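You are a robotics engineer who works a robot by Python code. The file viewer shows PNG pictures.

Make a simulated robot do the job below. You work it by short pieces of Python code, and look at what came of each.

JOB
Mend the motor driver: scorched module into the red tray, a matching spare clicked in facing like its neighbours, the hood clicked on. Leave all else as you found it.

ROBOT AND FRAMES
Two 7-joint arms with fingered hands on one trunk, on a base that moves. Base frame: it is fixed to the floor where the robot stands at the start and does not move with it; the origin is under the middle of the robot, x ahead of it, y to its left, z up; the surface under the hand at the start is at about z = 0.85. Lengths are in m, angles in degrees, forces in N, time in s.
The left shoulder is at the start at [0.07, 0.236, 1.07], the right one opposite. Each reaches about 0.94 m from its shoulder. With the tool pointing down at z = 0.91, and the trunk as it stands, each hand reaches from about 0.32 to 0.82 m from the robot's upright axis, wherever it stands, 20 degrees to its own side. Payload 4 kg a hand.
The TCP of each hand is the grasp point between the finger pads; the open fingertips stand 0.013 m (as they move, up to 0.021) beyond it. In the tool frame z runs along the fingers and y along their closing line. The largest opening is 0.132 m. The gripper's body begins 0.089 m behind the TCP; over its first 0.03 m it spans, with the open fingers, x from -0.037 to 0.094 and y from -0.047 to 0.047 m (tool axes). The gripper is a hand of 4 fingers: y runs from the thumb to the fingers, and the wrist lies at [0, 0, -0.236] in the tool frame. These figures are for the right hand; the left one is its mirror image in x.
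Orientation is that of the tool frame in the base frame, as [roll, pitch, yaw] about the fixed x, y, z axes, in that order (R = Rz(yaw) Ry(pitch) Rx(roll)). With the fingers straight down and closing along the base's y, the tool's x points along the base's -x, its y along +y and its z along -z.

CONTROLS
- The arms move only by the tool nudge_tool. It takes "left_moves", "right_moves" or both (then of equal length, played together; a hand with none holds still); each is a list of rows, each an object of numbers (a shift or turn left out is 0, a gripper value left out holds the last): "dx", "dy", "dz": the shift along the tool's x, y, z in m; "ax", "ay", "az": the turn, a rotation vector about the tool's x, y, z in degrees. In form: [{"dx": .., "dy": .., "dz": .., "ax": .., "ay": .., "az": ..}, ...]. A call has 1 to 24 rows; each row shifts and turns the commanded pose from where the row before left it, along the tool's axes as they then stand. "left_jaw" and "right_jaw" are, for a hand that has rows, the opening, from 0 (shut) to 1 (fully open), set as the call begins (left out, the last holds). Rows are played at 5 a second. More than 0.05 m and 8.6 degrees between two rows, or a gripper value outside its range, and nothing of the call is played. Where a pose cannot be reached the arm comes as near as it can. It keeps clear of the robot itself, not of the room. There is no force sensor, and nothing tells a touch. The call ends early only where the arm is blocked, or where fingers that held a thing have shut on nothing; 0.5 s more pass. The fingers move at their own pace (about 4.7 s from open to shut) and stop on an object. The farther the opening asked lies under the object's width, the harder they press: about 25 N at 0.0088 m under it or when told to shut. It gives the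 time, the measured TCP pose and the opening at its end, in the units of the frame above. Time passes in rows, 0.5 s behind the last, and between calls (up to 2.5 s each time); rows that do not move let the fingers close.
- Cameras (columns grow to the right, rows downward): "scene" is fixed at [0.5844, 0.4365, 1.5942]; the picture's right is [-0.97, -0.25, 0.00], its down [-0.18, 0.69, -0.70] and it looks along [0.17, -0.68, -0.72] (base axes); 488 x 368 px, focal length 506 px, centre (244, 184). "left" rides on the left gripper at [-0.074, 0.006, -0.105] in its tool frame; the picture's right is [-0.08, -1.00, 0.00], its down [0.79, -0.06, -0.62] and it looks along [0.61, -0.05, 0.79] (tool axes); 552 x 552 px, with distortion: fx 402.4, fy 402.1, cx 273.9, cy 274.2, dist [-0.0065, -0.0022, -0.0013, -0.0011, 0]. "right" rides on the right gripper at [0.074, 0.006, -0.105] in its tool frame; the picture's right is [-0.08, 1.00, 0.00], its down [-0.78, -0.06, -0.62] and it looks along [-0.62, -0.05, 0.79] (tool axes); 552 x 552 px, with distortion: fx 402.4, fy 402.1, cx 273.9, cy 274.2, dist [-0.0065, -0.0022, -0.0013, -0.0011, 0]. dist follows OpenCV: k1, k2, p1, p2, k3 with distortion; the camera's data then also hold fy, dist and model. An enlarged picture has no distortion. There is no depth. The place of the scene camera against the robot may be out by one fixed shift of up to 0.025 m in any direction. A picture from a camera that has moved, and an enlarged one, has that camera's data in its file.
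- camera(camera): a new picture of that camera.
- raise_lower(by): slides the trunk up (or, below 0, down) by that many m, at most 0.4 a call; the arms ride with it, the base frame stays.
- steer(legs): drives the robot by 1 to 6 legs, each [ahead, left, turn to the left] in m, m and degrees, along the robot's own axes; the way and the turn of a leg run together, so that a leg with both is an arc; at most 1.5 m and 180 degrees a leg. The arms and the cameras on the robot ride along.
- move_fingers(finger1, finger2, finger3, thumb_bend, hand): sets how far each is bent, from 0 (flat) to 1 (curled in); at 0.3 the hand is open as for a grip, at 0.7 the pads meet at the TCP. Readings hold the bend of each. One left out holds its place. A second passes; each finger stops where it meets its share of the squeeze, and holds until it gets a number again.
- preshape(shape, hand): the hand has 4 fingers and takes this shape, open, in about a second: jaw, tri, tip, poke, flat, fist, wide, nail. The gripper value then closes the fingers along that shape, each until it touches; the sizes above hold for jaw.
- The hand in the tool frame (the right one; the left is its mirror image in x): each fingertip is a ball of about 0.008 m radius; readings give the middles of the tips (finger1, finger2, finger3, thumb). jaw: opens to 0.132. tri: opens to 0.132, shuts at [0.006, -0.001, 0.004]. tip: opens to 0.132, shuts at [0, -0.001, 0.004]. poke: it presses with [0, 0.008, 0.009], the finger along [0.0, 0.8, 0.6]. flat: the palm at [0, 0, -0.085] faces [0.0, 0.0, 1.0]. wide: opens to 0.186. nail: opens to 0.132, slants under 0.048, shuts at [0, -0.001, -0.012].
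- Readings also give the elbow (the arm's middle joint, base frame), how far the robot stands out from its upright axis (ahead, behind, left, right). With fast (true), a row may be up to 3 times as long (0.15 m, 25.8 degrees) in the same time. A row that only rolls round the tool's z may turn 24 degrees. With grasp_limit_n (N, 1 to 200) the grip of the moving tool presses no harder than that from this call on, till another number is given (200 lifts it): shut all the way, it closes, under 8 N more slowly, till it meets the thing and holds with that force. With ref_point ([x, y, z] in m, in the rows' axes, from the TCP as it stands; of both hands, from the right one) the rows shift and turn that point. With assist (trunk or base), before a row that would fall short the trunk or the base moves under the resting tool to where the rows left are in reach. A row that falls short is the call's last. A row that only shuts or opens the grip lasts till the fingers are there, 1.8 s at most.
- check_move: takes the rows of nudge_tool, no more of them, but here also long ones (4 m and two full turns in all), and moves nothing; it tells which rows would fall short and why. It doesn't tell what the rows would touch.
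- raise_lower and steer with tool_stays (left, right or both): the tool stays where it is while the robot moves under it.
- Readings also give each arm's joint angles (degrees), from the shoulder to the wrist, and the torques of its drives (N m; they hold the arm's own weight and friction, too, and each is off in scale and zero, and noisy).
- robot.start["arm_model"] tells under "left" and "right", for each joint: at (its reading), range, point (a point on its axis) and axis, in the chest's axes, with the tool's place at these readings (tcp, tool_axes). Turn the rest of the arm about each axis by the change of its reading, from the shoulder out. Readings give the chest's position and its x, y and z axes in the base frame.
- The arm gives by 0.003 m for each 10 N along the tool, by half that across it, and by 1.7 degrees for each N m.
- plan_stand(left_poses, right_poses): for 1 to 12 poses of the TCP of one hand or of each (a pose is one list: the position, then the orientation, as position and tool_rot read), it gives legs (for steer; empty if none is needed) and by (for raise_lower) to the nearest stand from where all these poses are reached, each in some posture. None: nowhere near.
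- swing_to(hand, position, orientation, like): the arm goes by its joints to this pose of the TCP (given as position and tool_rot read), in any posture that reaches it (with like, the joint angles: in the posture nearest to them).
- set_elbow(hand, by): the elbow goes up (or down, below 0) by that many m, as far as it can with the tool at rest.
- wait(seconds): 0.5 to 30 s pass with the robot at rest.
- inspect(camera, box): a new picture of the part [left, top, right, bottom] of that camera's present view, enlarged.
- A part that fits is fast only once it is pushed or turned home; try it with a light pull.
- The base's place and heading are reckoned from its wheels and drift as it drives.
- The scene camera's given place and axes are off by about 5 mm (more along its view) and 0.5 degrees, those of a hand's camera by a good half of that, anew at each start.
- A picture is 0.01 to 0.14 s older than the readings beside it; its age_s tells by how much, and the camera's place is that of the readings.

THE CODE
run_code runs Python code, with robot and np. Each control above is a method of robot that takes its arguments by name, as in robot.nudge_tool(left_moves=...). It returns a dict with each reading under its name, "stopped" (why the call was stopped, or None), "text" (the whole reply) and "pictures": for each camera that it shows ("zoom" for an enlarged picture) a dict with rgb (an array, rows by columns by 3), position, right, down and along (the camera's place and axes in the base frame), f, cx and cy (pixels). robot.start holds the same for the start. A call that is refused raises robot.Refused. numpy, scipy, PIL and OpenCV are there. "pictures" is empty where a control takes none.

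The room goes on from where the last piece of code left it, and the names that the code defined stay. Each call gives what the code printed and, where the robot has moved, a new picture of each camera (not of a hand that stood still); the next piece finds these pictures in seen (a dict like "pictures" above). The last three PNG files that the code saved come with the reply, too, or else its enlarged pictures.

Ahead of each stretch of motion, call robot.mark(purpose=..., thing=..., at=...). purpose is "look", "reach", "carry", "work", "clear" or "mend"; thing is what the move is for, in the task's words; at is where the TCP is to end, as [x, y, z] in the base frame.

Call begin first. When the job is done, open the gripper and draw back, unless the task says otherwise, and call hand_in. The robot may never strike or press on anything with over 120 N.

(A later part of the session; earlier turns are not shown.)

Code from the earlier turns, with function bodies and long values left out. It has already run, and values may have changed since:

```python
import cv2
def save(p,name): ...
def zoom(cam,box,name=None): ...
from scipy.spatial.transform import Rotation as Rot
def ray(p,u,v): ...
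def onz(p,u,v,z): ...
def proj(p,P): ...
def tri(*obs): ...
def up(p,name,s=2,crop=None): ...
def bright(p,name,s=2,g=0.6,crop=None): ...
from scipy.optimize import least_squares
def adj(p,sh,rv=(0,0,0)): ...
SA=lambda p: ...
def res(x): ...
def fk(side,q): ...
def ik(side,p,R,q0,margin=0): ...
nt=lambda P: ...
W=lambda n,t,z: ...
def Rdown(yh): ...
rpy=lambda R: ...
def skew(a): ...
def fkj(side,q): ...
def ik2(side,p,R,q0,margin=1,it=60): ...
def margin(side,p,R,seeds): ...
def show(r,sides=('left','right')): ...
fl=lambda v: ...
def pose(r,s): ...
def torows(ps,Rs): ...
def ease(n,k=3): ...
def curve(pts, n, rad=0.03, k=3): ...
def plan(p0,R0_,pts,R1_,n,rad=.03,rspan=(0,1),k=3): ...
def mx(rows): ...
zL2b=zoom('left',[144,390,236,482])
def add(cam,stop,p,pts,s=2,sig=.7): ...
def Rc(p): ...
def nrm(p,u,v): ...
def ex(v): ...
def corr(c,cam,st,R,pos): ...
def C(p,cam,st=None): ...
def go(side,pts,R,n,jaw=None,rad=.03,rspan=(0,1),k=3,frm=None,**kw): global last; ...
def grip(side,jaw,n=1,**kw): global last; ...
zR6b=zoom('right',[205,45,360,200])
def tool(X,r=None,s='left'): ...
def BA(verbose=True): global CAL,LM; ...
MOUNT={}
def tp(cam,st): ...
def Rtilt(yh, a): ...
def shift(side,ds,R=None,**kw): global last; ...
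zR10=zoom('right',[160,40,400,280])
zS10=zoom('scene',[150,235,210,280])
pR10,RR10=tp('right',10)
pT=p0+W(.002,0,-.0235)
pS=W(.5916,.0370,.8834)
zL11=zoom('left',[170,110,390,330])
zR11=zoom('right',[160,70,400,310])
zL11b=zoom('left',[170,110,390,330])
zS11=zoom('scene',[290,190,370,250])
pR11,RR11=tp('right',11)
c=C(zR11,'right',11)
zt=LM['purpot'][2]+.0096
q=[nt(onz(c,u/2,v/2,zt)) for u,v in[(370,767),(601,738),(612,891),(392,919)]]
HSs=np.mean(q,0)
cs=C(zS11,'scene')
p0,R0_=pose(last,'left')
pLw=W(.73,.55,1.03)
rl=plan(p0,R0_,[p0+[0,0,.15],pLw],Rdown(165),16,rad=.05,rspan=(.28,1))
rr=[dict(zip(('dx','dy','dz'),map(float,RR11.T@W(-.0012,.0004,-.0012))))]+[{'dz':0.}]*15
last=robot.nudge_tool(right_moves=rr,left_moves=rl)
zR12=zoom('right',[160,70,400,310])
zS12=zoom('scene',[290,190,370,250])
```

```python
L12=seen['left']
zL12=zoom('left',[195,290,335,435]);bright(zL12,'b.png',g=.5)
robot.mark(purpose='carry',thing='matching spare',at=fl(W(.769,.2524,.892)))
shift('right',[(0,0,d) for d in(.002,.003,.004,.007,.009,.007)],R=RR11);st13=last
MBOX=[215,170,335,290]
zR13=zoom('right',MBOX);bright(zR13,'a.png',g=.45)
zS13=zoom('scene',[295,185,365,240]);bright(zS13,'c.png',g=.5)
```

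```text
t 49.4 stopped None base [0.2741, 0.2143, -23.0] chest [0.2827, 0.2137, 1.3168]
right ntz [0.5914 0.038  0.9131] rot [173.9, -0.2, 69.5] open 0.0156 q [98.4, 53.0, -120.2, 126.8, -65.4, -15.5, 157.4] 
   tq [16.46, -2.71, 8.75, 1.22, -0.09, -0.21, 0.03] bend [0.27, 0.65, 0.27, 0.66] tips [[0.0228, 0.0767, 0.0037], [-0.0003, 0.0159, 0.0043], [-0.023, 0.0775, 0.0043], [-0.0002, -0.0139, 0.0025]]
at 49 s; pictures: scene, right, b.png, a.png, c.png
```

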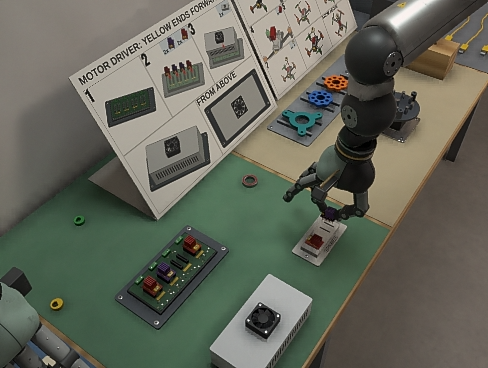

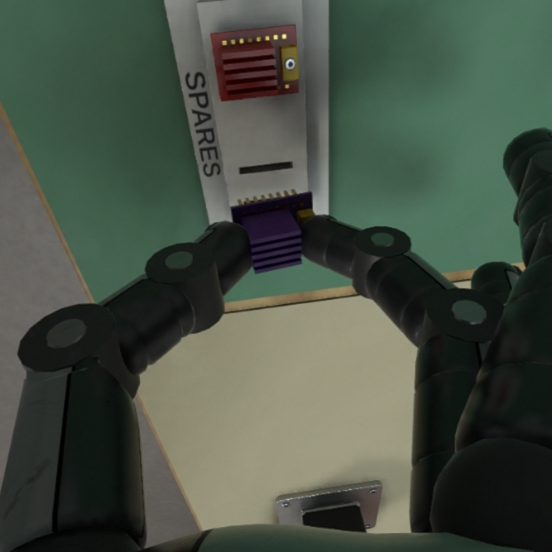

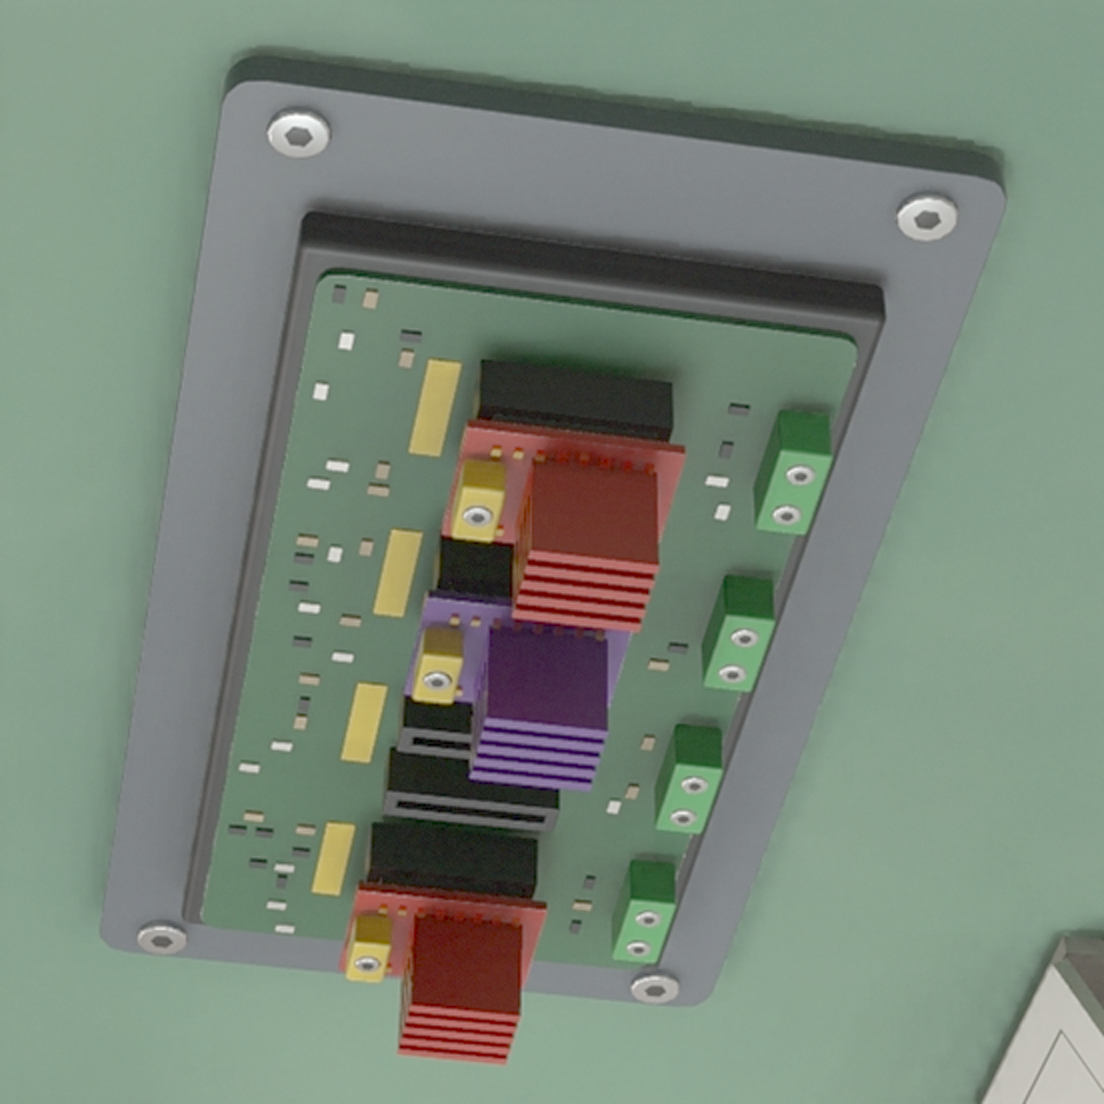

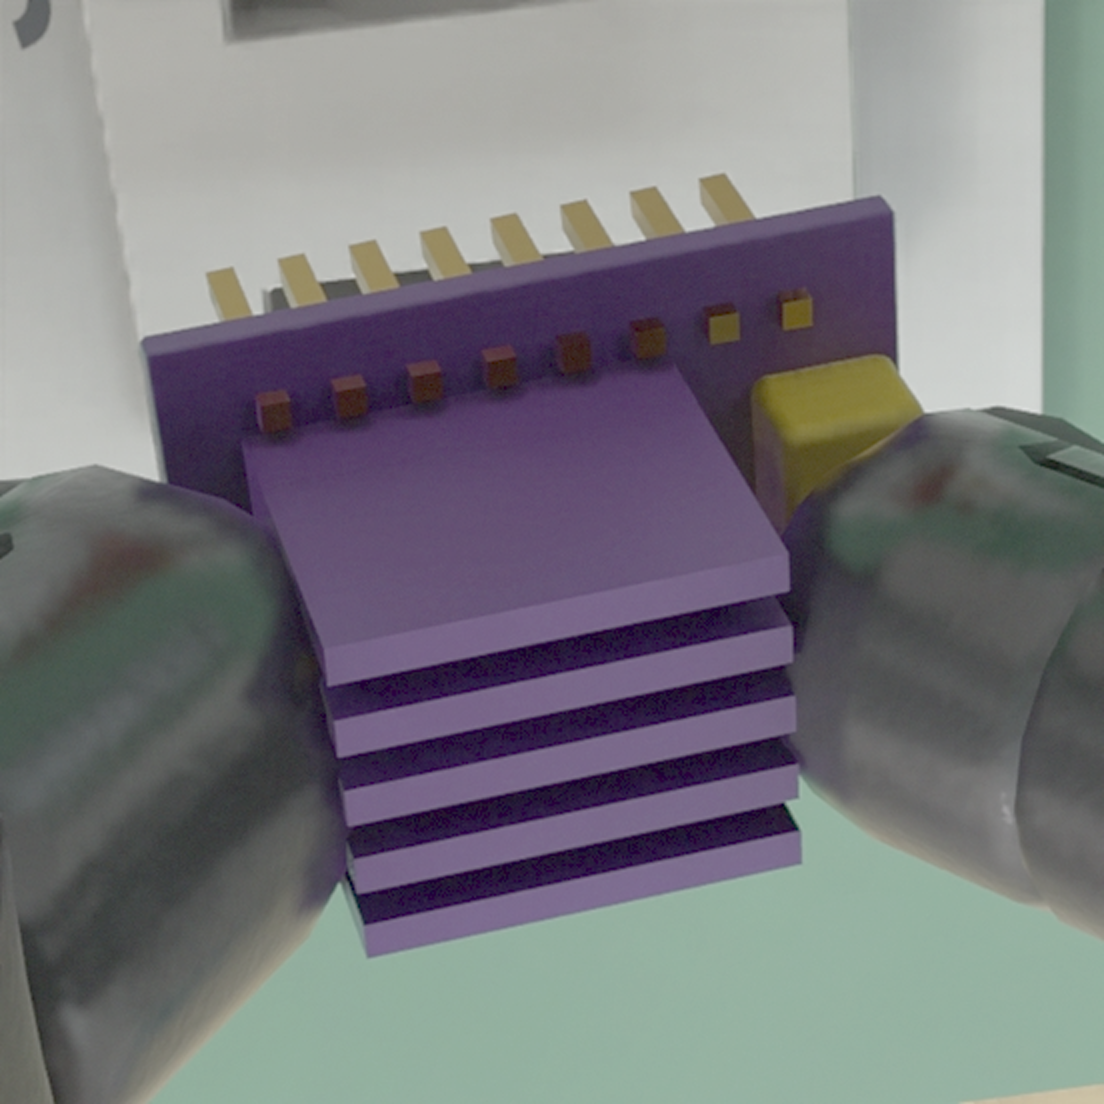

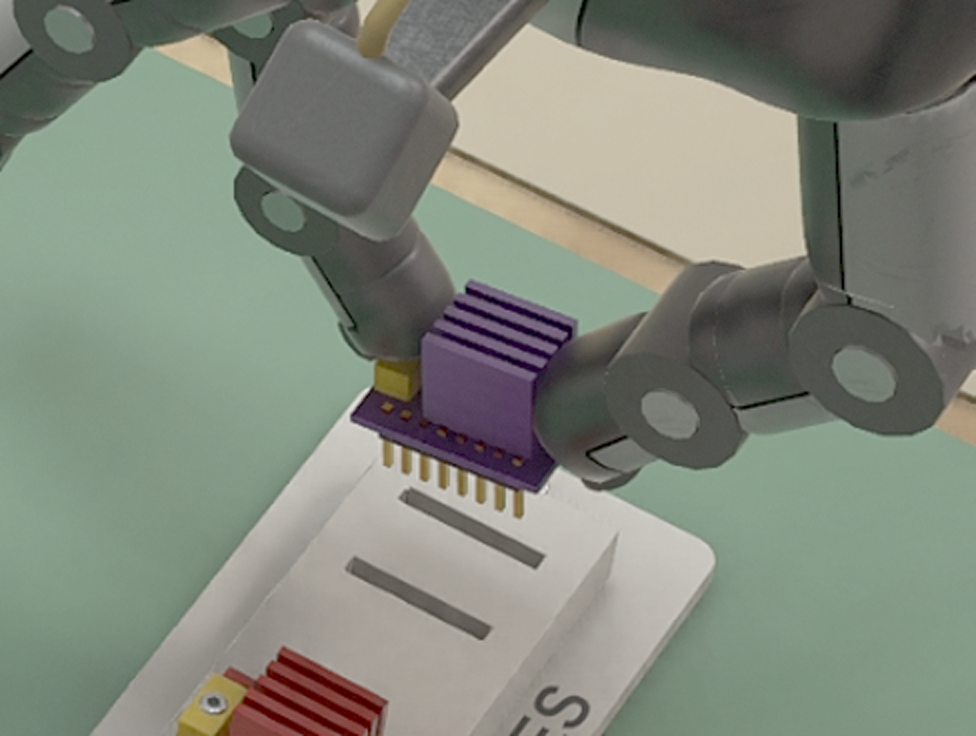

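```python
add('left',12,zL12,dict(s1=(927,219),s2=(298,136),s3=(161,941),s4=(656,991),pot1=(477,517),pot2=(437,681),pot4=(367,965),t1=(800,476),t2=(786,516),t3=(744,638),t4=(732,675),t5=(694,786),t6=(683,819),t7=(648,919),t8=(638,949)))
BA()
c6,c10,c11=C(zR6b,'right',6),C(zR10,'right',10),C(zR11,'right',11);cl=C(zL2b,'left',2)
O=np.mean([LM['pp%d'%i] for i in(1,2,3,4)],0)
def t2(*a):
    X,e=tri(*[(p,u/2,v/2) for p,u,v in a]);return nt(X-O),e
print('pin pot +t',t2((c6,352,601),(c10,589,578),(c11,639,620),(cl,630,709)))
print('pin pot -t',t2((c6,207,453),(c10,600,733)))
print('pin back +t',t2((c10,369,606),(c11,374,651),(cl,470,704)))
print('hs pot +t',t2((c6,381,607),(c10,554,663),(c11,601,738),(cl,576,823)))
print('hs back +t',t2((c6,544,446),(c10,362,686),(c11,370,767),(cl,442,819)))
print('hs back -t',t2((c6,414,305),(c10,384,823),(c11,392,919),(cl,447,871)))
print('hs pot -t',t2((c6,250,464),(c10,566,799),(c11,612,891),(cl,579,875)))
print([nt(LM[k]-O) for k in('pp1','pp2','pp3','pp4','purpot')])
MM=dict(pcbP=(.0105,.014,0),pcbB=(.0105,-.014,0),hP=(.0065,.005,-.015),hB=(.0065,-.011,-.015),hPf=(-.0065,.005,-.015),hBf=(-.0065,-.011,-.015),hP0=(.0065,.005,0),hB0=(.0065,-.011,0),
 pcbPf=(-.0105,.014,0),pcbBf=(-.0105,-.014,0),pot=(0,.0108,-.0055))
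def fitpose(views,p0,R0,model=None):
    model=model or MM
    def f(x):
        R=ex(x[3:])@R0;return np.concatenate([(proj(c,p0+x[:3]+R@np.array(model[k]))*2-uv) for c,d in views for k,uv in d.items()])
    s=least_squares(f,np.zeros(6),x_scale=[.001]*3+[.01]*3);return p0+s.x[:3],ex(s.x[3:])@R0,s.fun.round(1)
def intool(p,cam='right'):
    # the picture's camera expressed in the tool frame
    pos,R=MOUNT[cam];m=CAL[cam];pos=pos+R@m[:3];R=R@ex(m[3:]);q=dict(p);q.update(position=pos,right=R[:,0],down=R[:,1],along=R[:,2]);return q
d13=dict(pcbP=(893,211),pcbB=(145,355),hP=(788,552),hB=(325,648),hPf=(802,864),hBf=(368,958),hP0=(676,365),hB0=(242,444))
pm,Rm,e=fitpose([(intool(zR13),d13)],np.array([0,0,.015]),np.eye(3));print(pm,np.degrees(Rot.from_matrix(Rm).as_rotvec()),e)
ct=intool(zR13)
for u,v in[(220,270),(711,176)]:
    o,d=ray(ct,u/2,v/2);o=Rm.T@(o-pm);d=Rm.T@d;print('pin tip',o+d*(.008-o[0])/d[0])
```

```text
cost 31.04963886810102 {'scene': array([ 0.0185, -0.002 ,  0.0062, -0.0085, -0.0042,  0.0027]), 'right': array([ 0.0011,  0.0012, -0.0004,  0.0036, -0.003 ,  0.0088]), 'left': array([-0.001 ,  0.    ,  0.0026, -0.0033,  0.002 , -0.0012]), 'odo': array([-0.0038, -0.0042,  0.0029]), 'larm': array([-0.0003, -0.0001, -0.0002])}
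big []
pin pot +t (array([0.0098, 0.0075, 0.0011]), [0.0001, 0.0, 0.0, 0.0001])
pin pot -t (array([ 0.0098, -0.0077,  0.0012]), [0.0, 0.0])
pin back +t (array([-0.0098,  0.0077,  0.0013]), [0.0001, 0.0001, 0.0001])
hs pot +t (array([0.0051, 0.0064, 0.0149]), [0.0, 0.0001, 0.0001, 0.0002])
hs back +t (array([-0.0109,  0.0066,  0.015 ]), [0.0002, 0.0001, 0.0001, 0.0002])
hs back -t (array([-0.011 , -0.0063,  0.0151]), [0.0001, 0.0001, 0.0001, 0.0001])
hs pot -t (array([ 0.0049, -0.0068,  0.0146]), [0.0003, 0.0002, 0.0001, 0.0002])
[array([ 0.0139, -0.0103,  0.0001]), array([-0.014 , -0.0103,  0.0002]), array([-0.0138,  0.0103, -0.0004]), array([0.0139, 0.0103, 0.0001]), array([ 0.0108, -0.0001,  0.0052])]
[-0.      0.0015  0.014 ] [13.9263 -1.2917  0.1486] [ 3.9  3.9  1.5  3.2 -1.1 -0.1 -0.7 -1.8  1.7  1.7  0.9  1.9 -8.2 -6.2
  2.  -2.6]
pin tip [ 0.008  -0.0097  0.0111]
pin tip [0.008  0.01   0.0113]
at 49 s; pictures: none, as the robot has not moved
```

```python
MM.update(pcbP=(.0103,.0139,0),pcbB=(.0103,-.0139,0),pcbPf=(-.0103,.0139,0),pcbBf=(-.0103,-.0139,0),pinP=(.0076,.0098,-.0012),pinB=(.0076,-.0098,-.0012),pinPf=(-.0076,.0098,-.0012),pinBf=(-.0076,-.0098,-.0012),pot=(0,.0108,-.0053))
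d13.pop('hP0');d13.pop('hB0');d13.update(pinP=(796,314),pinB=(276,416))
pm,Rm,e=fitpose([(intool(zR13),d13)],np.array([0,0,.015]),np.eye(3));print(pm,np.degrees(Rot.from_matrix(Rm).as_rotvec()),e)
d=nt(LM['pot1']-LM['pot4']);yw=159.2-np.degrees(np.arctan2(d[0],d[1]));d=nt(LM['s1']+LM['s2']-LM['s3']-LM['s4']);print(yw,159.2-np.degrees(np.arctan2(d[0],d[1])))
Rseat=Rdown(159.05);Oseat=LM['pot3']-Rseat@np.array(MM['pot']);print('seat',nt(Oseat),nt((LM['pot2']+LM['pot4'])/2-Rseat@np.array(MM['pot'])))
cs=C(zS10,'scene');cl=C(zL12,'left',12)
for n,a,b in[('slotP',(607,409),(396,805)),('slotB',(448,317),(545,819))]:
    X,e=tri((cs,a[0]/2,a[1]/2),(cl,b[0]/2,b[1]/2));print(n,nt(X-Oseat),e)
Rtool=Rseat@Rm.T;ptool=Oseat+[0,0,.034]-Rtool@pm;print(nt(ptool),rpy(Rtool))
p0,R0_=pose(last,'right')
ps,u=curve([p0,p0+[0,0,.05],ptool+[0,0,.04],ptool],24,rad=.04,k=3)
E=Rot.from_euler('z',180,degrees=True).as_matrix();loc=Rot.from_matrix((E@R0_).T@Rtool).as_rotvec();w=ease(24,2)
Rs=[Rot.from_euler('z',180*x,degrees=True).as_matrix()@R0_@ex(loc*x) for x in w]
rr=torows(ps,Rs);print(mx(rr));c=robot.check_move(right_moves=rr);print(c['text'])
c2=robot.check_move(right_moves=torows(list(ps[::2])+[ptool-[0,0,.04]],Rs[::2]+[Rtool]));print(c2['text'])
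if 'every row' in c['text'] and 'every row' in c2['text']:
    last=robot.nudge_tool(right_moves=rr);show(last);st14=last
    zR14=zoom('right',MBOX);bright(zR14,'a.png',g=.45)
    zR14b=zoom('right',[150,70,390,310]);bright(zR14b,'b.png',g=.45)
    zL14=zoom('left',[190,360,300,470]);bright(zL14,'c.png',g=.45)
```

```text
[0.0006 0.0013 0.0137] [14.4981  0.0992  0.5038] [-0.4  0.8  0.3  0.9  0.7  0.2  0.3 -0.  -0.4 -1.7 -1.1  0.1  2.1 -0.5
 -1.6  0.4]
159.0510954564751 159.05936695325053
seat [0.7652 0.252  0.8766] [0.7652 0.252  0.8766]
slotP [-0.0108 -0.0085 -0.0046] [0.0001, 0.0001]
slotB [ 0.0108 -0.0079 -0.0045] [0.0001, 0.0001]
[0.7699 0.2526 0.9235] [ 165.5025    0.1616 -110.4641]
(np.float64(0.0158), np.float64(7.84))
every row is in reach
right fingertips at the last pose, as now bent (base frame): [[0.731, -0.034, 0.939], [0.793, -0.033, 0.923], [0.746, 0.009, 0.939], [0.822, -0.044, 0.917]]
every row is in reach
right fingertips at the last pose, as now bent (base frame): [[0.731, -0.034, 0.899], [0.793, -0.033, 0.883], [0.746, 0.009, 0.899], [0.822, -0.044, 0.877]]
t 54.7 stopped None base [0.2741, 0.2143, -23.0] chest [0.2841, 0.2149, 1.3176]
left ntz [0.7296 0.5497 1.0308] rot [-179.8, -0.2, -104.8] open 0.0321 q [117.7, 42.0, -125.7, 103.1, -69.2, 15.6, -24.1] 
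   tq [20.77, -5.39, 6.25, -1.65, 0.03, 0.23, -0.16] bend [0.02, 0.6, 0.02, 0.6] tips [[-0.023, 0.1025, -0.0121], [0.0001, 0.023, 0.0047], [0.0229, 0.1024, -0.0115], [0.0003, -0.0257, 0.0029]]
right ntz [0.7716 0.2519 0.9244] rot [165.9, -0.1, -110.6] open 0.0156 q [97.0, -9.0, -136.3, 49.5, -63.4, 46.8, -31.3] 
   tq [25.27, -0.08, 4.89, -4.31, -0.44, 0.22, -0.09] bend [0.27, 0.65, 0.27, 0.66] tips [[0.0228, 0.0767, 0.0037], [-0.0003, 0.0159, 0.0043], [-0.023, 0.0775, 0.0043], [-0.0002, -0.0139, 0.0025]]
at 55 s; pictures: scene, right, a.png, b.png, c.png
```

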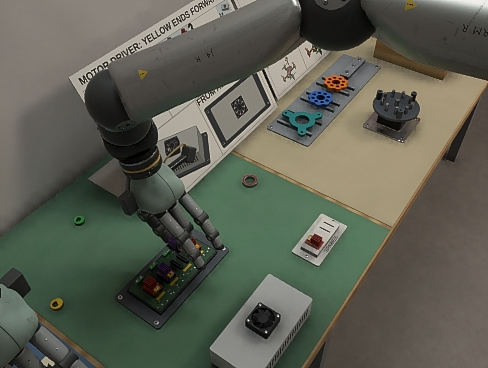

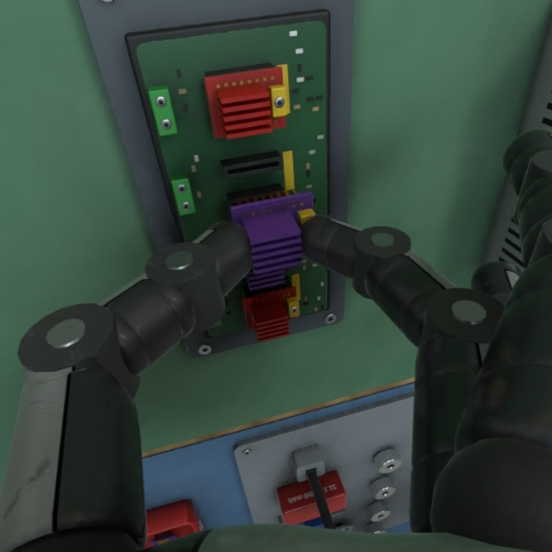

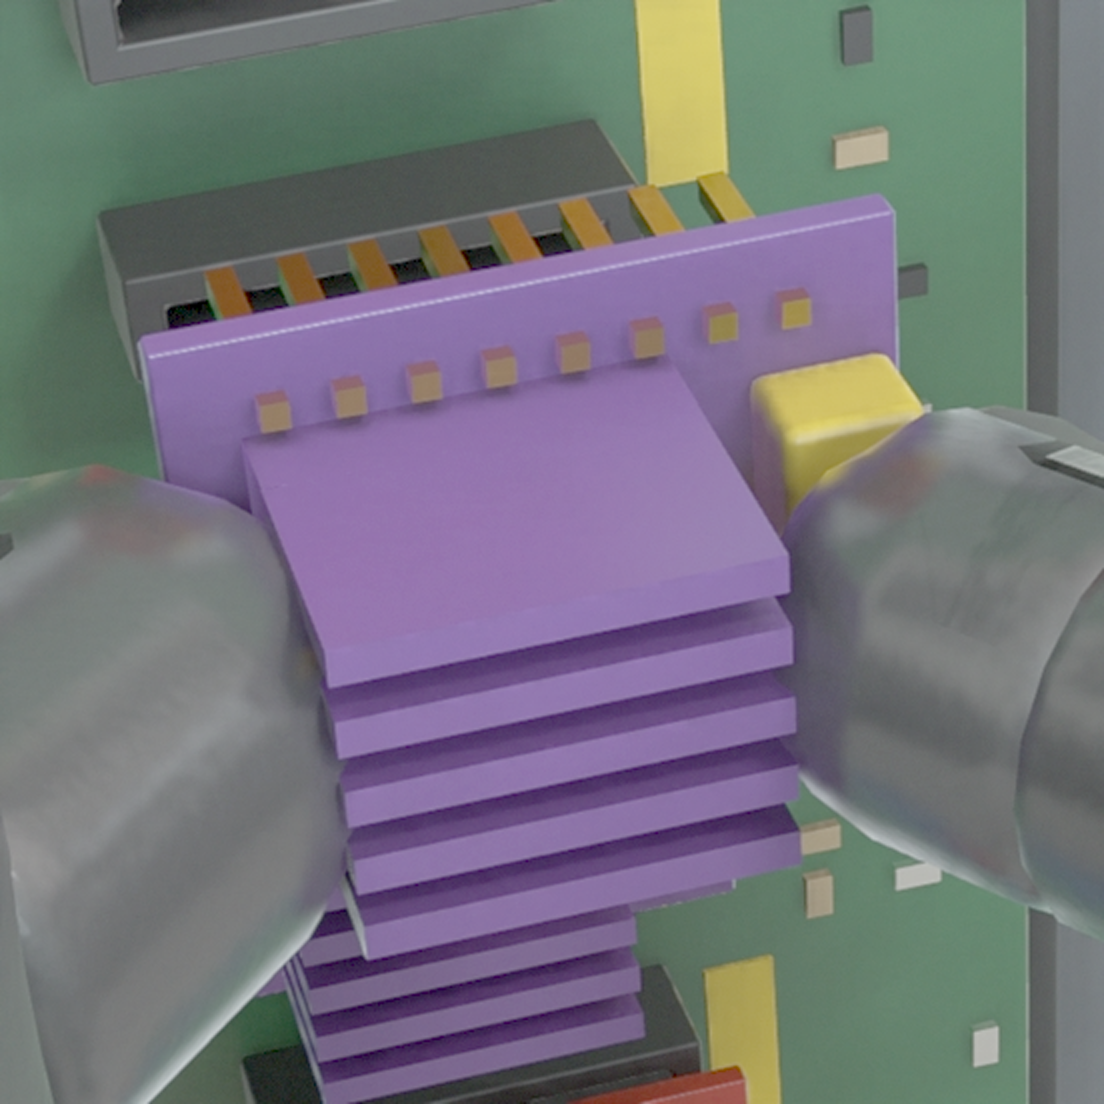

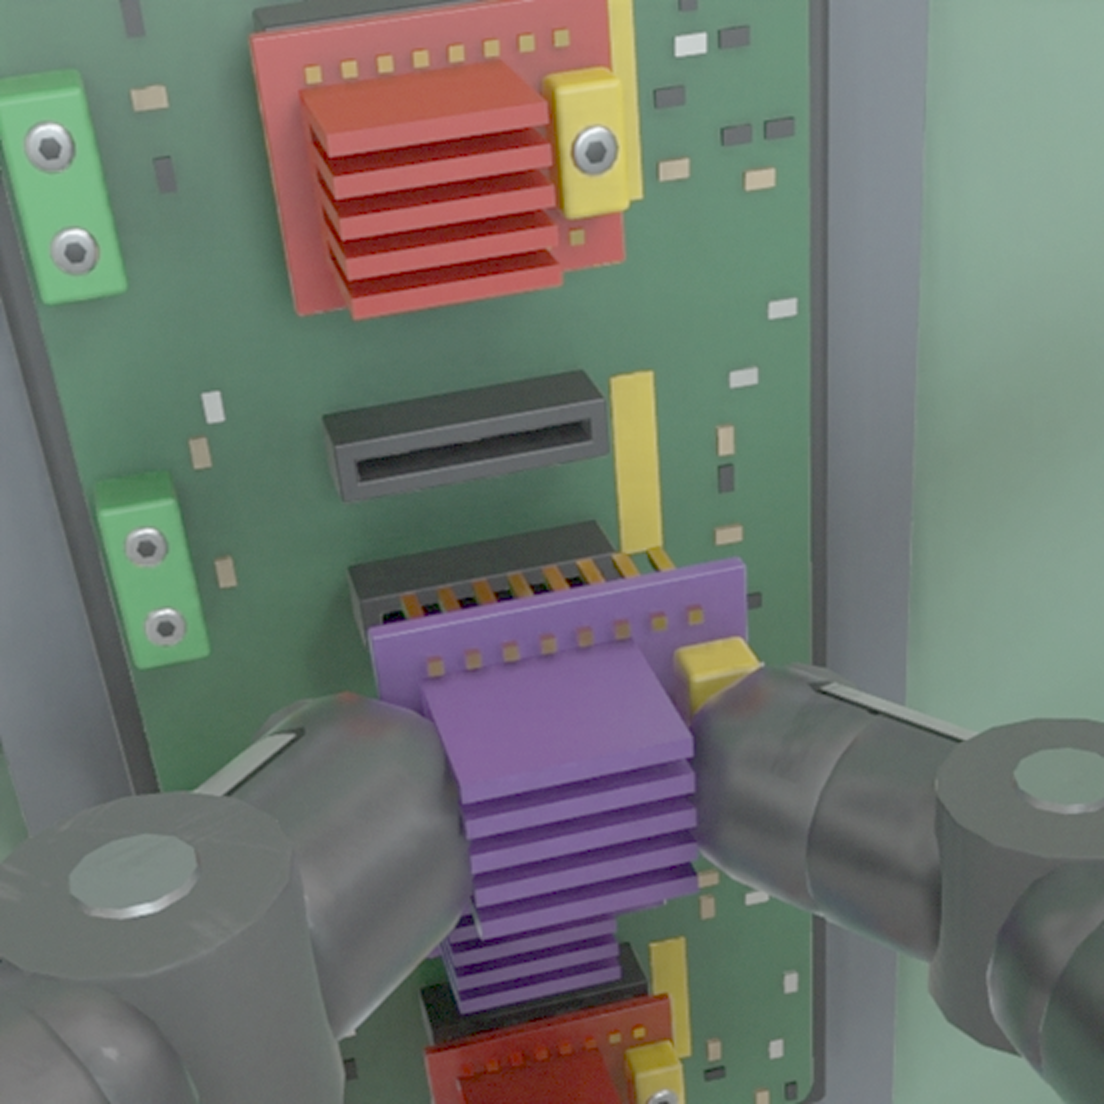

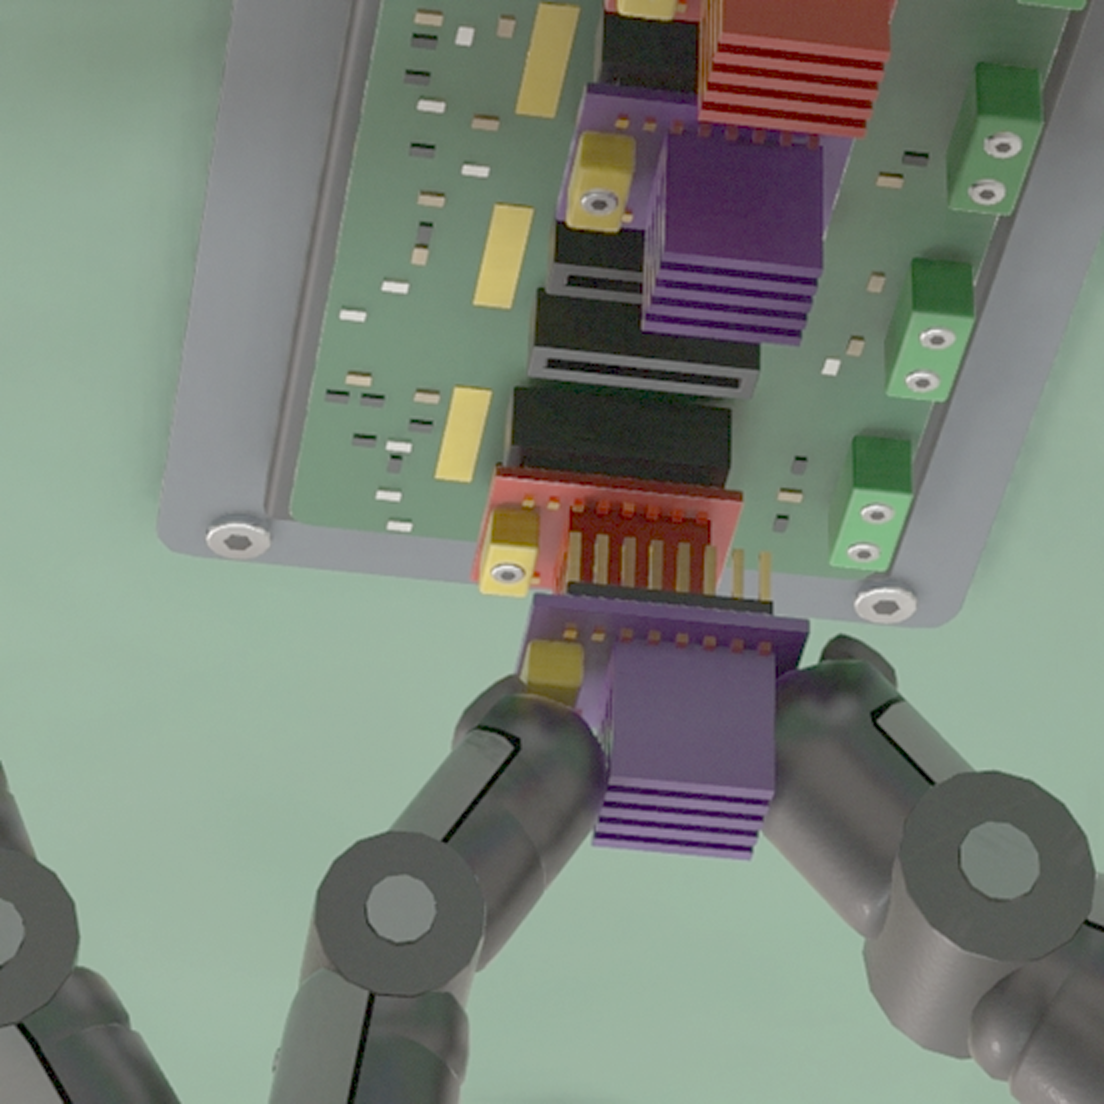

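```python
R14=seen['right']
add('right',14,zR14b,dict(pot4=(595,151),t8=(49,147),t7=(74,252),t6=(146,548),t5=(165,628)))
add('right',14,R14,dict(s1=(205,350),s2=(331,319)),1)
add('left',14,zL14,dict(s3=(238,542),s4=(885,607),pot2=(599,204),pot4=(508,574),t3=(1002,146),t4=(987,193),t5=(937,339),t6=(922,382),t7=(876,514),t8=(863,553)))
BA()
Oseat=(LM['pot2']+LM['pot4'])/2-Rseat@np.array(MM['pot'])
def rel(p,R):
    tip=p+R@[0,0,.011]-(Oseat+Rseat@[0,0,.011]);print('origin',nt(p-Oseat)*1000,'tips',nt(tip)*1000,'rot(n,t,z)',np.degrees(nt(Rot.from_matrix(R@Rseat.T).as_rotvec())));return tip
pR14,RR14=tp('right',14);print(nt(pR14),rpy(RR14))
rel(pR14+RR14@pm,RR14@Rm)
dl=dict(pcbPf=(533,602),pcbBf=(809,628),hPf=(607,772),hBf=(774,787),hP=(593,844),hB=(752,859),pinPf=(570,635),pinBf=(765,652))
p,R,e=fitpose([(C(zR14,'right',14),d13),(C(zL14,'left',14),dl)],pR14+RR14@pm,RR14@Rm);print(e);rel(p,R)
p14,Rm14=p,R
pm2,Rm2=RR14.T@(p-pR14),RR14.T@R;print(pm2,np.degrees(Rot.from_matrix(Rm2).as_rotvec()))
c=C(zR14b,'right',14);cl=C(zL14,'left',14)
for a,b in[((590,418),(543,370)),((592,442),(547,357)),((355,458),(739,389)),((358,482),(743,376))]:
    X,e=tri((c,a[0]/2,a[1]/2),(cl,b[0]/2,b[1]/2));print('slot',nt(X-Oseat)*1000,e)
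```

```text
cost 32.93008780101751 {'scene': array([ 0.0186, -0.0015,  0.0068, -0.0084, -0.0044,  0.003 ]), 'right': array([ 0.0012,  0.0009,  0.0001,  0.0036, -0.0036,  0.0091]), 'left': array([-0.0009, -0.0001,  0.003 , -0.003 ,  0.0024, -0.0012]), 'odo': array([-0.0038, -0.0044,  0.003 ]), 'larm': array([-0.0003, -0.0001, -0.0003])}
big []
[0.772  0.2509 0.925 ] [ 165.6581   -0.2544 -110.6739]
origin [ 1.8953 -1.6781 36.1367] tips [ 1.9254 -1.7579 36.1371] rot(n,t,z) [-0.4154 -0.1573 -0.2097]
[-1.1  0.7  2.2  1.7 -1.5  1.4  0.1  1.5 -1.7 -3.5 -0.4 -1.8  1.6 -0.7
 -0.2  0.6  0.   1.1  0.1  2.2  3.7  1.3 -0.8  1.4 -2.2 -0.6 -1.8 -1.1
 -0.4 -1.8 -1.1  0.1]
origin [ 1.5388 -1.309  35.0526] tips [ 1.5237 -1.4564 35.0536] rot(n,t,z) [-0.7679  0.0785 -0.0018]
[0.0002 0.0014 0.0148] [14.2628  0.476   0.3405]
slot [-10.9334  -8.6501  -3.9695] [0.0, 0.0]
slot [-10.8875  -6.3251  -4.037 ] [0.0001, 0.0001]
slot [10.7681 -8.7989 -4.2564] [0.0001, 0.0001]
slot [10.8301 -6.4935 -4.3683] [0.0001, 0.0001]
at 55 s; pictures: none, as the robot has not moved
```

```python
def modmove(pmod,Rmod,ptool,Rtool,targets,Rt=None):
    # rows taking the module's origin through the offsets (n,t,z) from its seat
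    a,B=Rtool.T@(pmod-ptool),Rtool.T@Rmod;Rn=(Rmod if Rt is None else Rt)@B.T
    return torows([ptool]+[Oseat+W(*t)-Rn@a for t in targets],[Rtool]+[Rn]*len(targets))
rows=modmove(p14,Rm14,pR14,RR14,[(.0007,-.0007,.031),(0,0,.024),(0,0,.017),(0,0,.012),(0,0,.0092)],Rseat)
last=robot.nudge_tool(right_moves=rows);show(last,('right',));st15=last
zR15=zoom('right',MBOX);bright(zR15,'a.png',g=.45)
zR15b=zoom('right',[140,100,380,340]);bright(zR15b,'b.png',g=.45)
zL15=zoom('left',[190,360,300,470]);bright(zL15,'c.png',g=.45)
```

```text
t 56.8 stopped None base [0.2741, 0.2143, -23.0] chest [0.284, 0.2147, 1.3173]
right ntz [0.769  0.2507 0.8979] rot [165.7, 0.6, -110.5] open 0.0156 q [92.7, -8.7, -133.7, 46.3, -65.4, 43.2, -34.4] 
   tq [25.38, 0.2, 5.33, -3.64, -0.31, 0.09, -0.08] bend [0.27, 0.65, 0.27, 0.66] tips [[0.0228, 0.0767, 0.0037], [-0.0003, 0.0159, 0.0043], [-0.023, 0.0775, 0.0043], [-0.0002, -0.0139, 0.0025]]
at 57 s; pictures: scene, right, a.png, b.png, c.png
```

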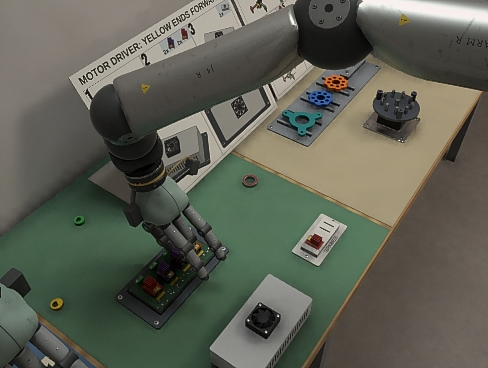

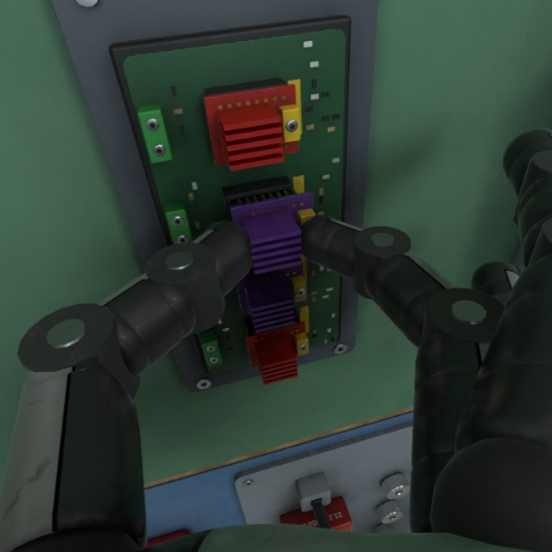

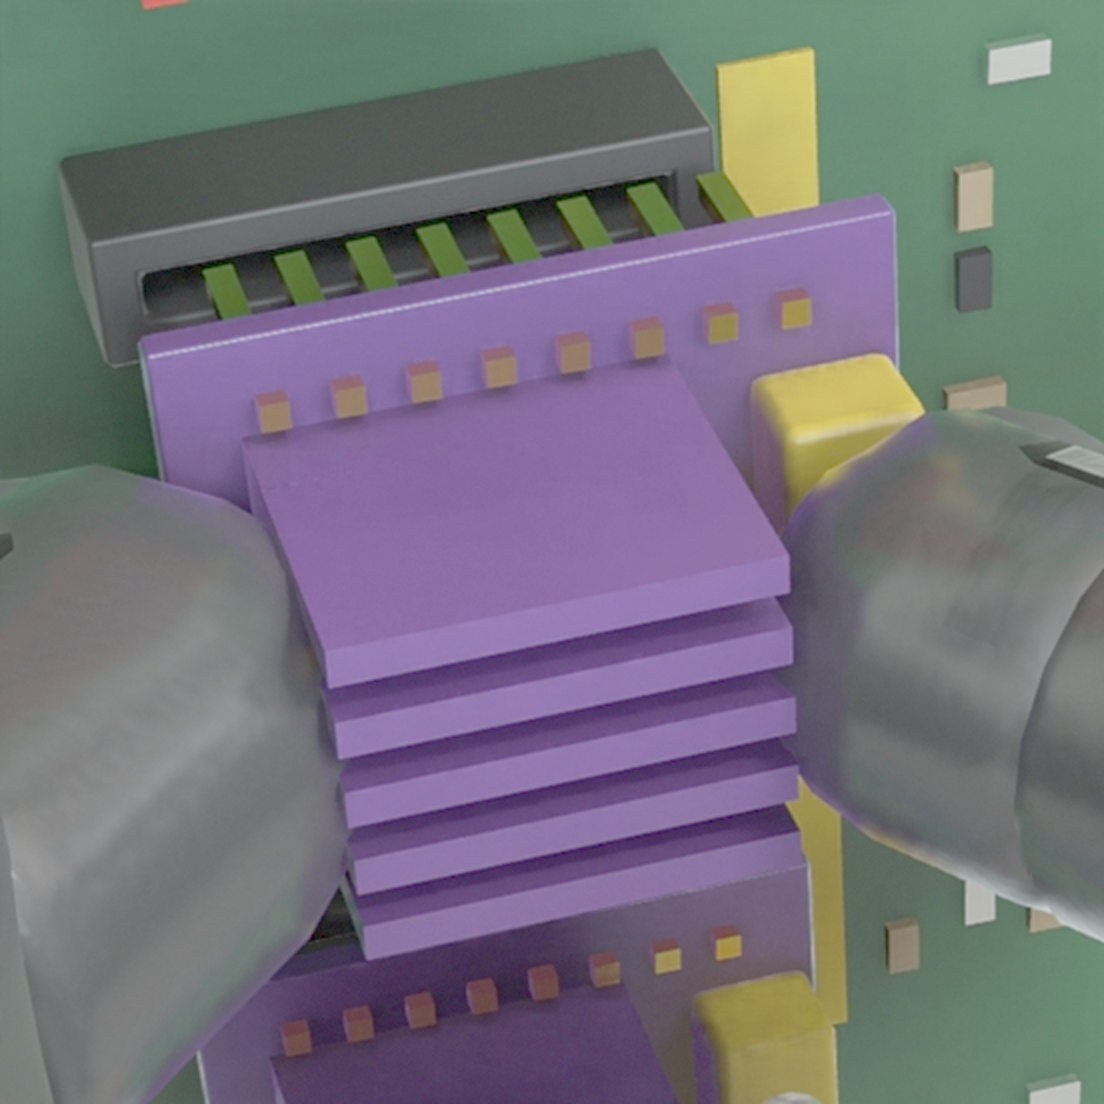

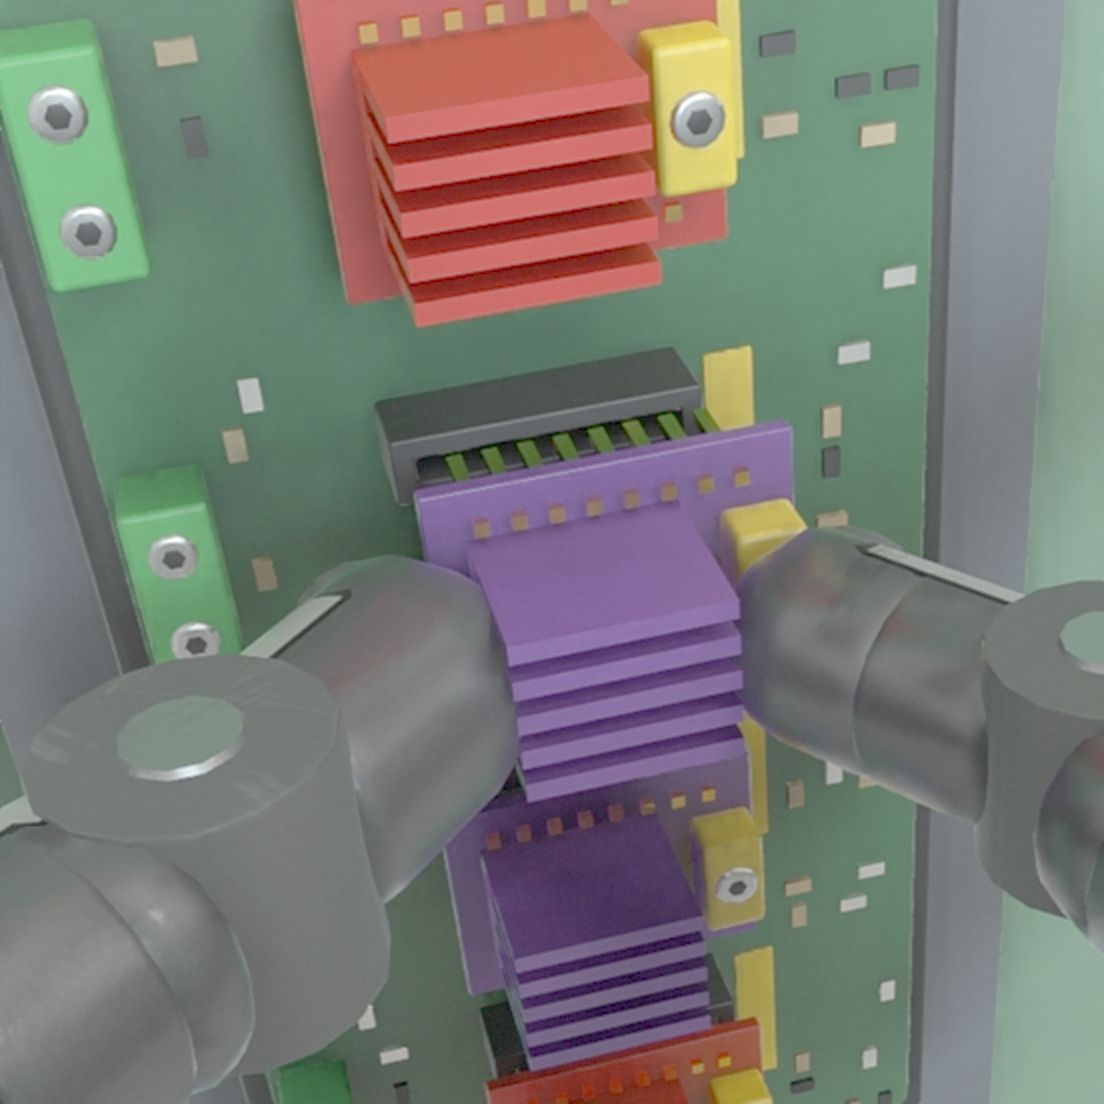

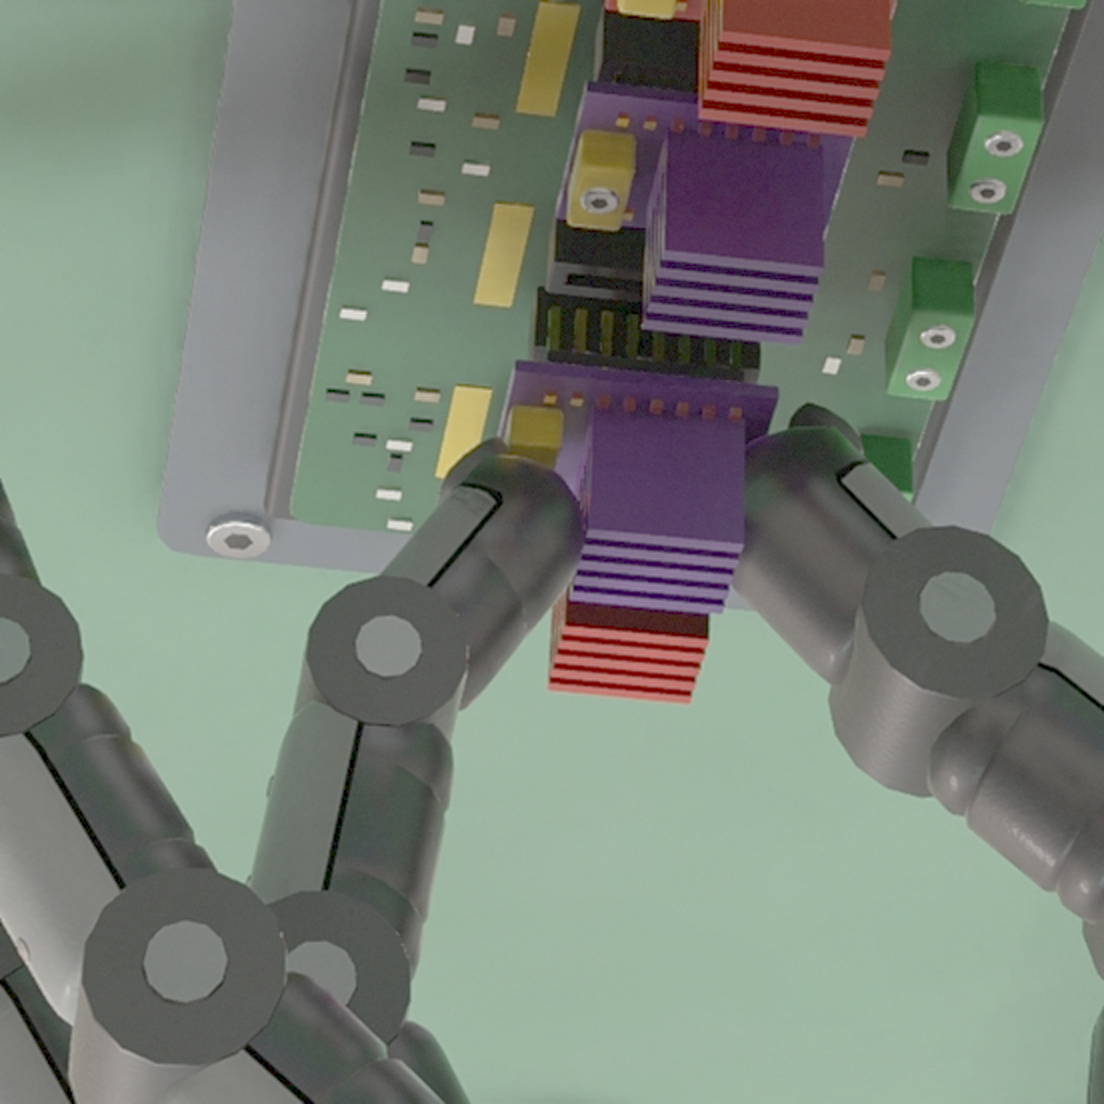

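```python
R15=seen['right']
add('right',15,zR15b,dict(pot4=(699,122),t8=(58,117),t7=(88,234),t6=(173,558),t5=(195,645),pot2=(737,888)))
add('right',15,R15,dict(s1=(204,384),s2=(340,349)),1)
add('left',15,zL15,dict(s3=(238,541),pot2=(599,203),t3=(1003,145),t4=(987,192),t5=(937,338),t6=(923,381)))
BA(False)
Oseat=(LM['pot2']+LM['pot4'])/2-Rseat@np.array(MM['pot'])
pR15,RR15=tp('right',15);print(nt(pR15),rpy(RR15))
dl=dict(pcbPf=(515,369),pcbBf=(779,394),hPf=(585,528),hBf=(743,543),hP=(572,597),hB=(724,612),pinPf=(550,401),pinBf=(736,417))
p15,Rm15,e=fitpose([(C(zR15,'right',15),d13),(C(zL15,'left',15),dl)],pR15+RR15@pm,RR15@Rm);print(e);rel(p15,Rm15)
c=C(zR15,'right',15)
print([nt(onz(c,u/2,v/2,Oseat[2]-.0041)-Oseat)*1000 for u,v in[(138,272),(675,173),(145,320)]])
print('tips pred',[proj(c,p15+Rm15@[.0081,y,.011])*2 for y in(-.0098,.0098)],'seen',(218,266),(709,175))
```

```text
[0.769  0.2502 0.8985] [ 165.664     0.4458 -110.4789]
[-1.4  1.3  2.4  1.9 -1.9  1.3  0.   1.1 -2.1 -3.5 -0.5 -2.1  1.3 -0.3
 -0.1  0.8 -0.6  1.2 -1.6  3.4  2.7 -0.4 -0.6 -0.1 -2.4  0.4 -2.6  0.1
 -0.7 -1.8 -1.6  1.2]
origin [-1.8211 -1.5874  8.4382] tips [-1.8372 -1.5822  8.4382] rot(n,t,z) [0.0273 0.0837 0.1388]
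[array([10.7638, -8.8151, -4.1   ]), array([-10.8927,  -8.6463,  -4.1   ]), array([10.7968, -6.7306, -4.1   ])]
tips pred [array([212.9159, 255.455 ]), array([702.7673, 162.0342])] seen (218, 266) (709, 175)
at 57 s; pictures: none, as the robot has not moved
```

```python
def track(pa,pb,pts,h=12,sr=60):
    A=cv2.cvtColor(pa['rgb'],cv2.COLOR_RGB2GRAY).astype(np.float32)**.5;B=cv2.cvtColor(pb['rgb'],cv2.COLOR_RGB2GRAY).astype(np.float32)**.5;out={};sc=[]
    for k,(u,v) in pts.items():
        x,y=int(round(u/2)),int(round(v/2));T=A[y-h:y+h+1,x-h:x+h+1];x0,y0=max(0,x-h-sr),max(0,y-h-sr)
        M=cv2.matchTemplate(B[y0:y+h+sr+1,x0:x+h+sr+1],T,cv2.TM_CCOEFF_NORMED);_,m,_,(i,j)=cv2.minMaxLoc(M);sc.append(round(m,2))
        if m<.8 or not(0<i<M.shape[1]-1 and 0<j<M.shape[0]-1):continue
        di=.5*(M[j,i-1]-M[j,i+1])/(M[j,i-1]-2*m+M[j,i+1]);dj=.5*(M[j-1,i]-M[j+1,i])/(M[j-1,i]-2*m+M[j+1,i])
        out[k]=(u+2*(x0+i+h+di-x),v+2*(y0+j+h+dj-y))
    return out,sc
def pnp(p,cam,pts,ref,refpts,rotsig=.003):
    # camera pose from tracked landmarks, as a change from a reference camera
    c0=C(p,cam);off={k:proj(ref,LM[k])*2-refpts[k] for k in pts}
    def f(x):
        c=adj(c0,x[:3],x[3:]);return np.r_[np.concatenate([proj(c,LM[k])*2-off[k]-uv for k,uv in pts.items()])/.5,x[:3]/.0015,x[3:]/rotsig]
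    s=least_squares(f,np.zeros(6),x_scale=.001);return s.x,s.fun.round(1)
refR=dict(pot4=(699,122),t8=(58,117),t7=(88,234),t6=(173,558),pot2=(737,888))
refL=dict(s3=(238,541),pot2=(599,203),t3=(1003,145),t4=(987,192),t5=(937,338),t6=(923,381));dl15=dict(dl)
def measure():
    global zA,zB,zC,pmod,Rmod,ptl,Rtl
    zA=zoom('right',MBOX);zB=zoom('right',[140,100,380,340]);zC=zoom('left',[190,360,300,470])
    bright(zA,'a.png',g=.45);bright(zC,'c.png',g=.45)
    a,s1=track(zR15b,zB,refR,sr=45);xr,e1=pnp(zB,'right',a,C(zR15b,'right',15),refR)
    b,s2=track(zL15,zC,refL,h=9,sr=10);xl,e2=pnp(zC,'left',b,C(zL15,'left',15),refL)
    mr,s3=track(zR15,zA,{k:v for k,v in d13.items() if k in('pinP','pinB','hP','hB','pcbP','hPf','hBf')},h=16,sr=17)
    cr=adj(C(zA,'right'),xr[:3],xr[3:]);cl=adj(C(zC,'left'),xl[:3],xl[3:])
    g,s4=track(zL15,zC,dict(c=(655,500)),h=55,sr=60);dv=np.array(g['c'])-(655,500);ml={k:tuple(np.array(v)+dv) for k,v in dl15.items()}
    pmod,Rmod,e=fitpose([(cr,mr),(cl,ml)],p15,Rm15)
    print(s1,s2,s3,s4,'in-hand px',{k:(np.array(v)-d13[k]).round(0) for k,v in mr.items()},'left px',dv.round(1),'res',abs(e1).max(),abs(e2).max(),abs(e).max())
    Rtl=pose(last,'right')[1];ptl=pmod-Rtl@pm2
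    return nt(rel(pmod,Rmod))
shift('right',[(.0009,.0008,-.0003)]*2);off=measure()
```

```text
t 57.4 stopped None base [0.2741, 0.2143, -23.0] chest [0.2841, 0.2149, 1.3173]
right ntz [0.7719 0.2532 0.8981] rot [165.7, 0.6, -110.5] open 0.0156 q [92.4, -9.6, -134.6, 44.8, -65.3, 44.3, -34.7] 
   tq [24.65, -0.47, 4.97, -4.29, -0.39, 0.11, -0.12] bend [0.27, 0.65, 0.27, 0.66] tips [[0.0228, 0.0767, 0.0037], [-0.0003, 0.0159, 0.0043], [-0.023, 0.0775, 0.0043], [-0.0002, -0.0139, 0.0025]]
[0.99, 0.98, 0.99, 0.95, 0.92] [0.94, 0.88, 0.9, 0.86, 0.92, 0.88] [0.68, 1.0, 1.0, 0.52, 0.93, 0.99, 0.99] [0.97] in-hand px {'hP': array([-0.,  0.]), 'hB': array([-0., -0.]), 'hBf': array([-0., -1.]), 'pinP': array([-0., -0.]), 'pinB': array([-0., -0.])} left px [ 21.5 -13.9] res 1.0 1.0 3.4
origin [0.1671 0.4286 7.7195] tips [0.172  0.4554 7.7195] rot(n,t,z) [ 0.1393 -0.0257  0.1341]
at 57 s; pictures: scene, a.png, c.png
```

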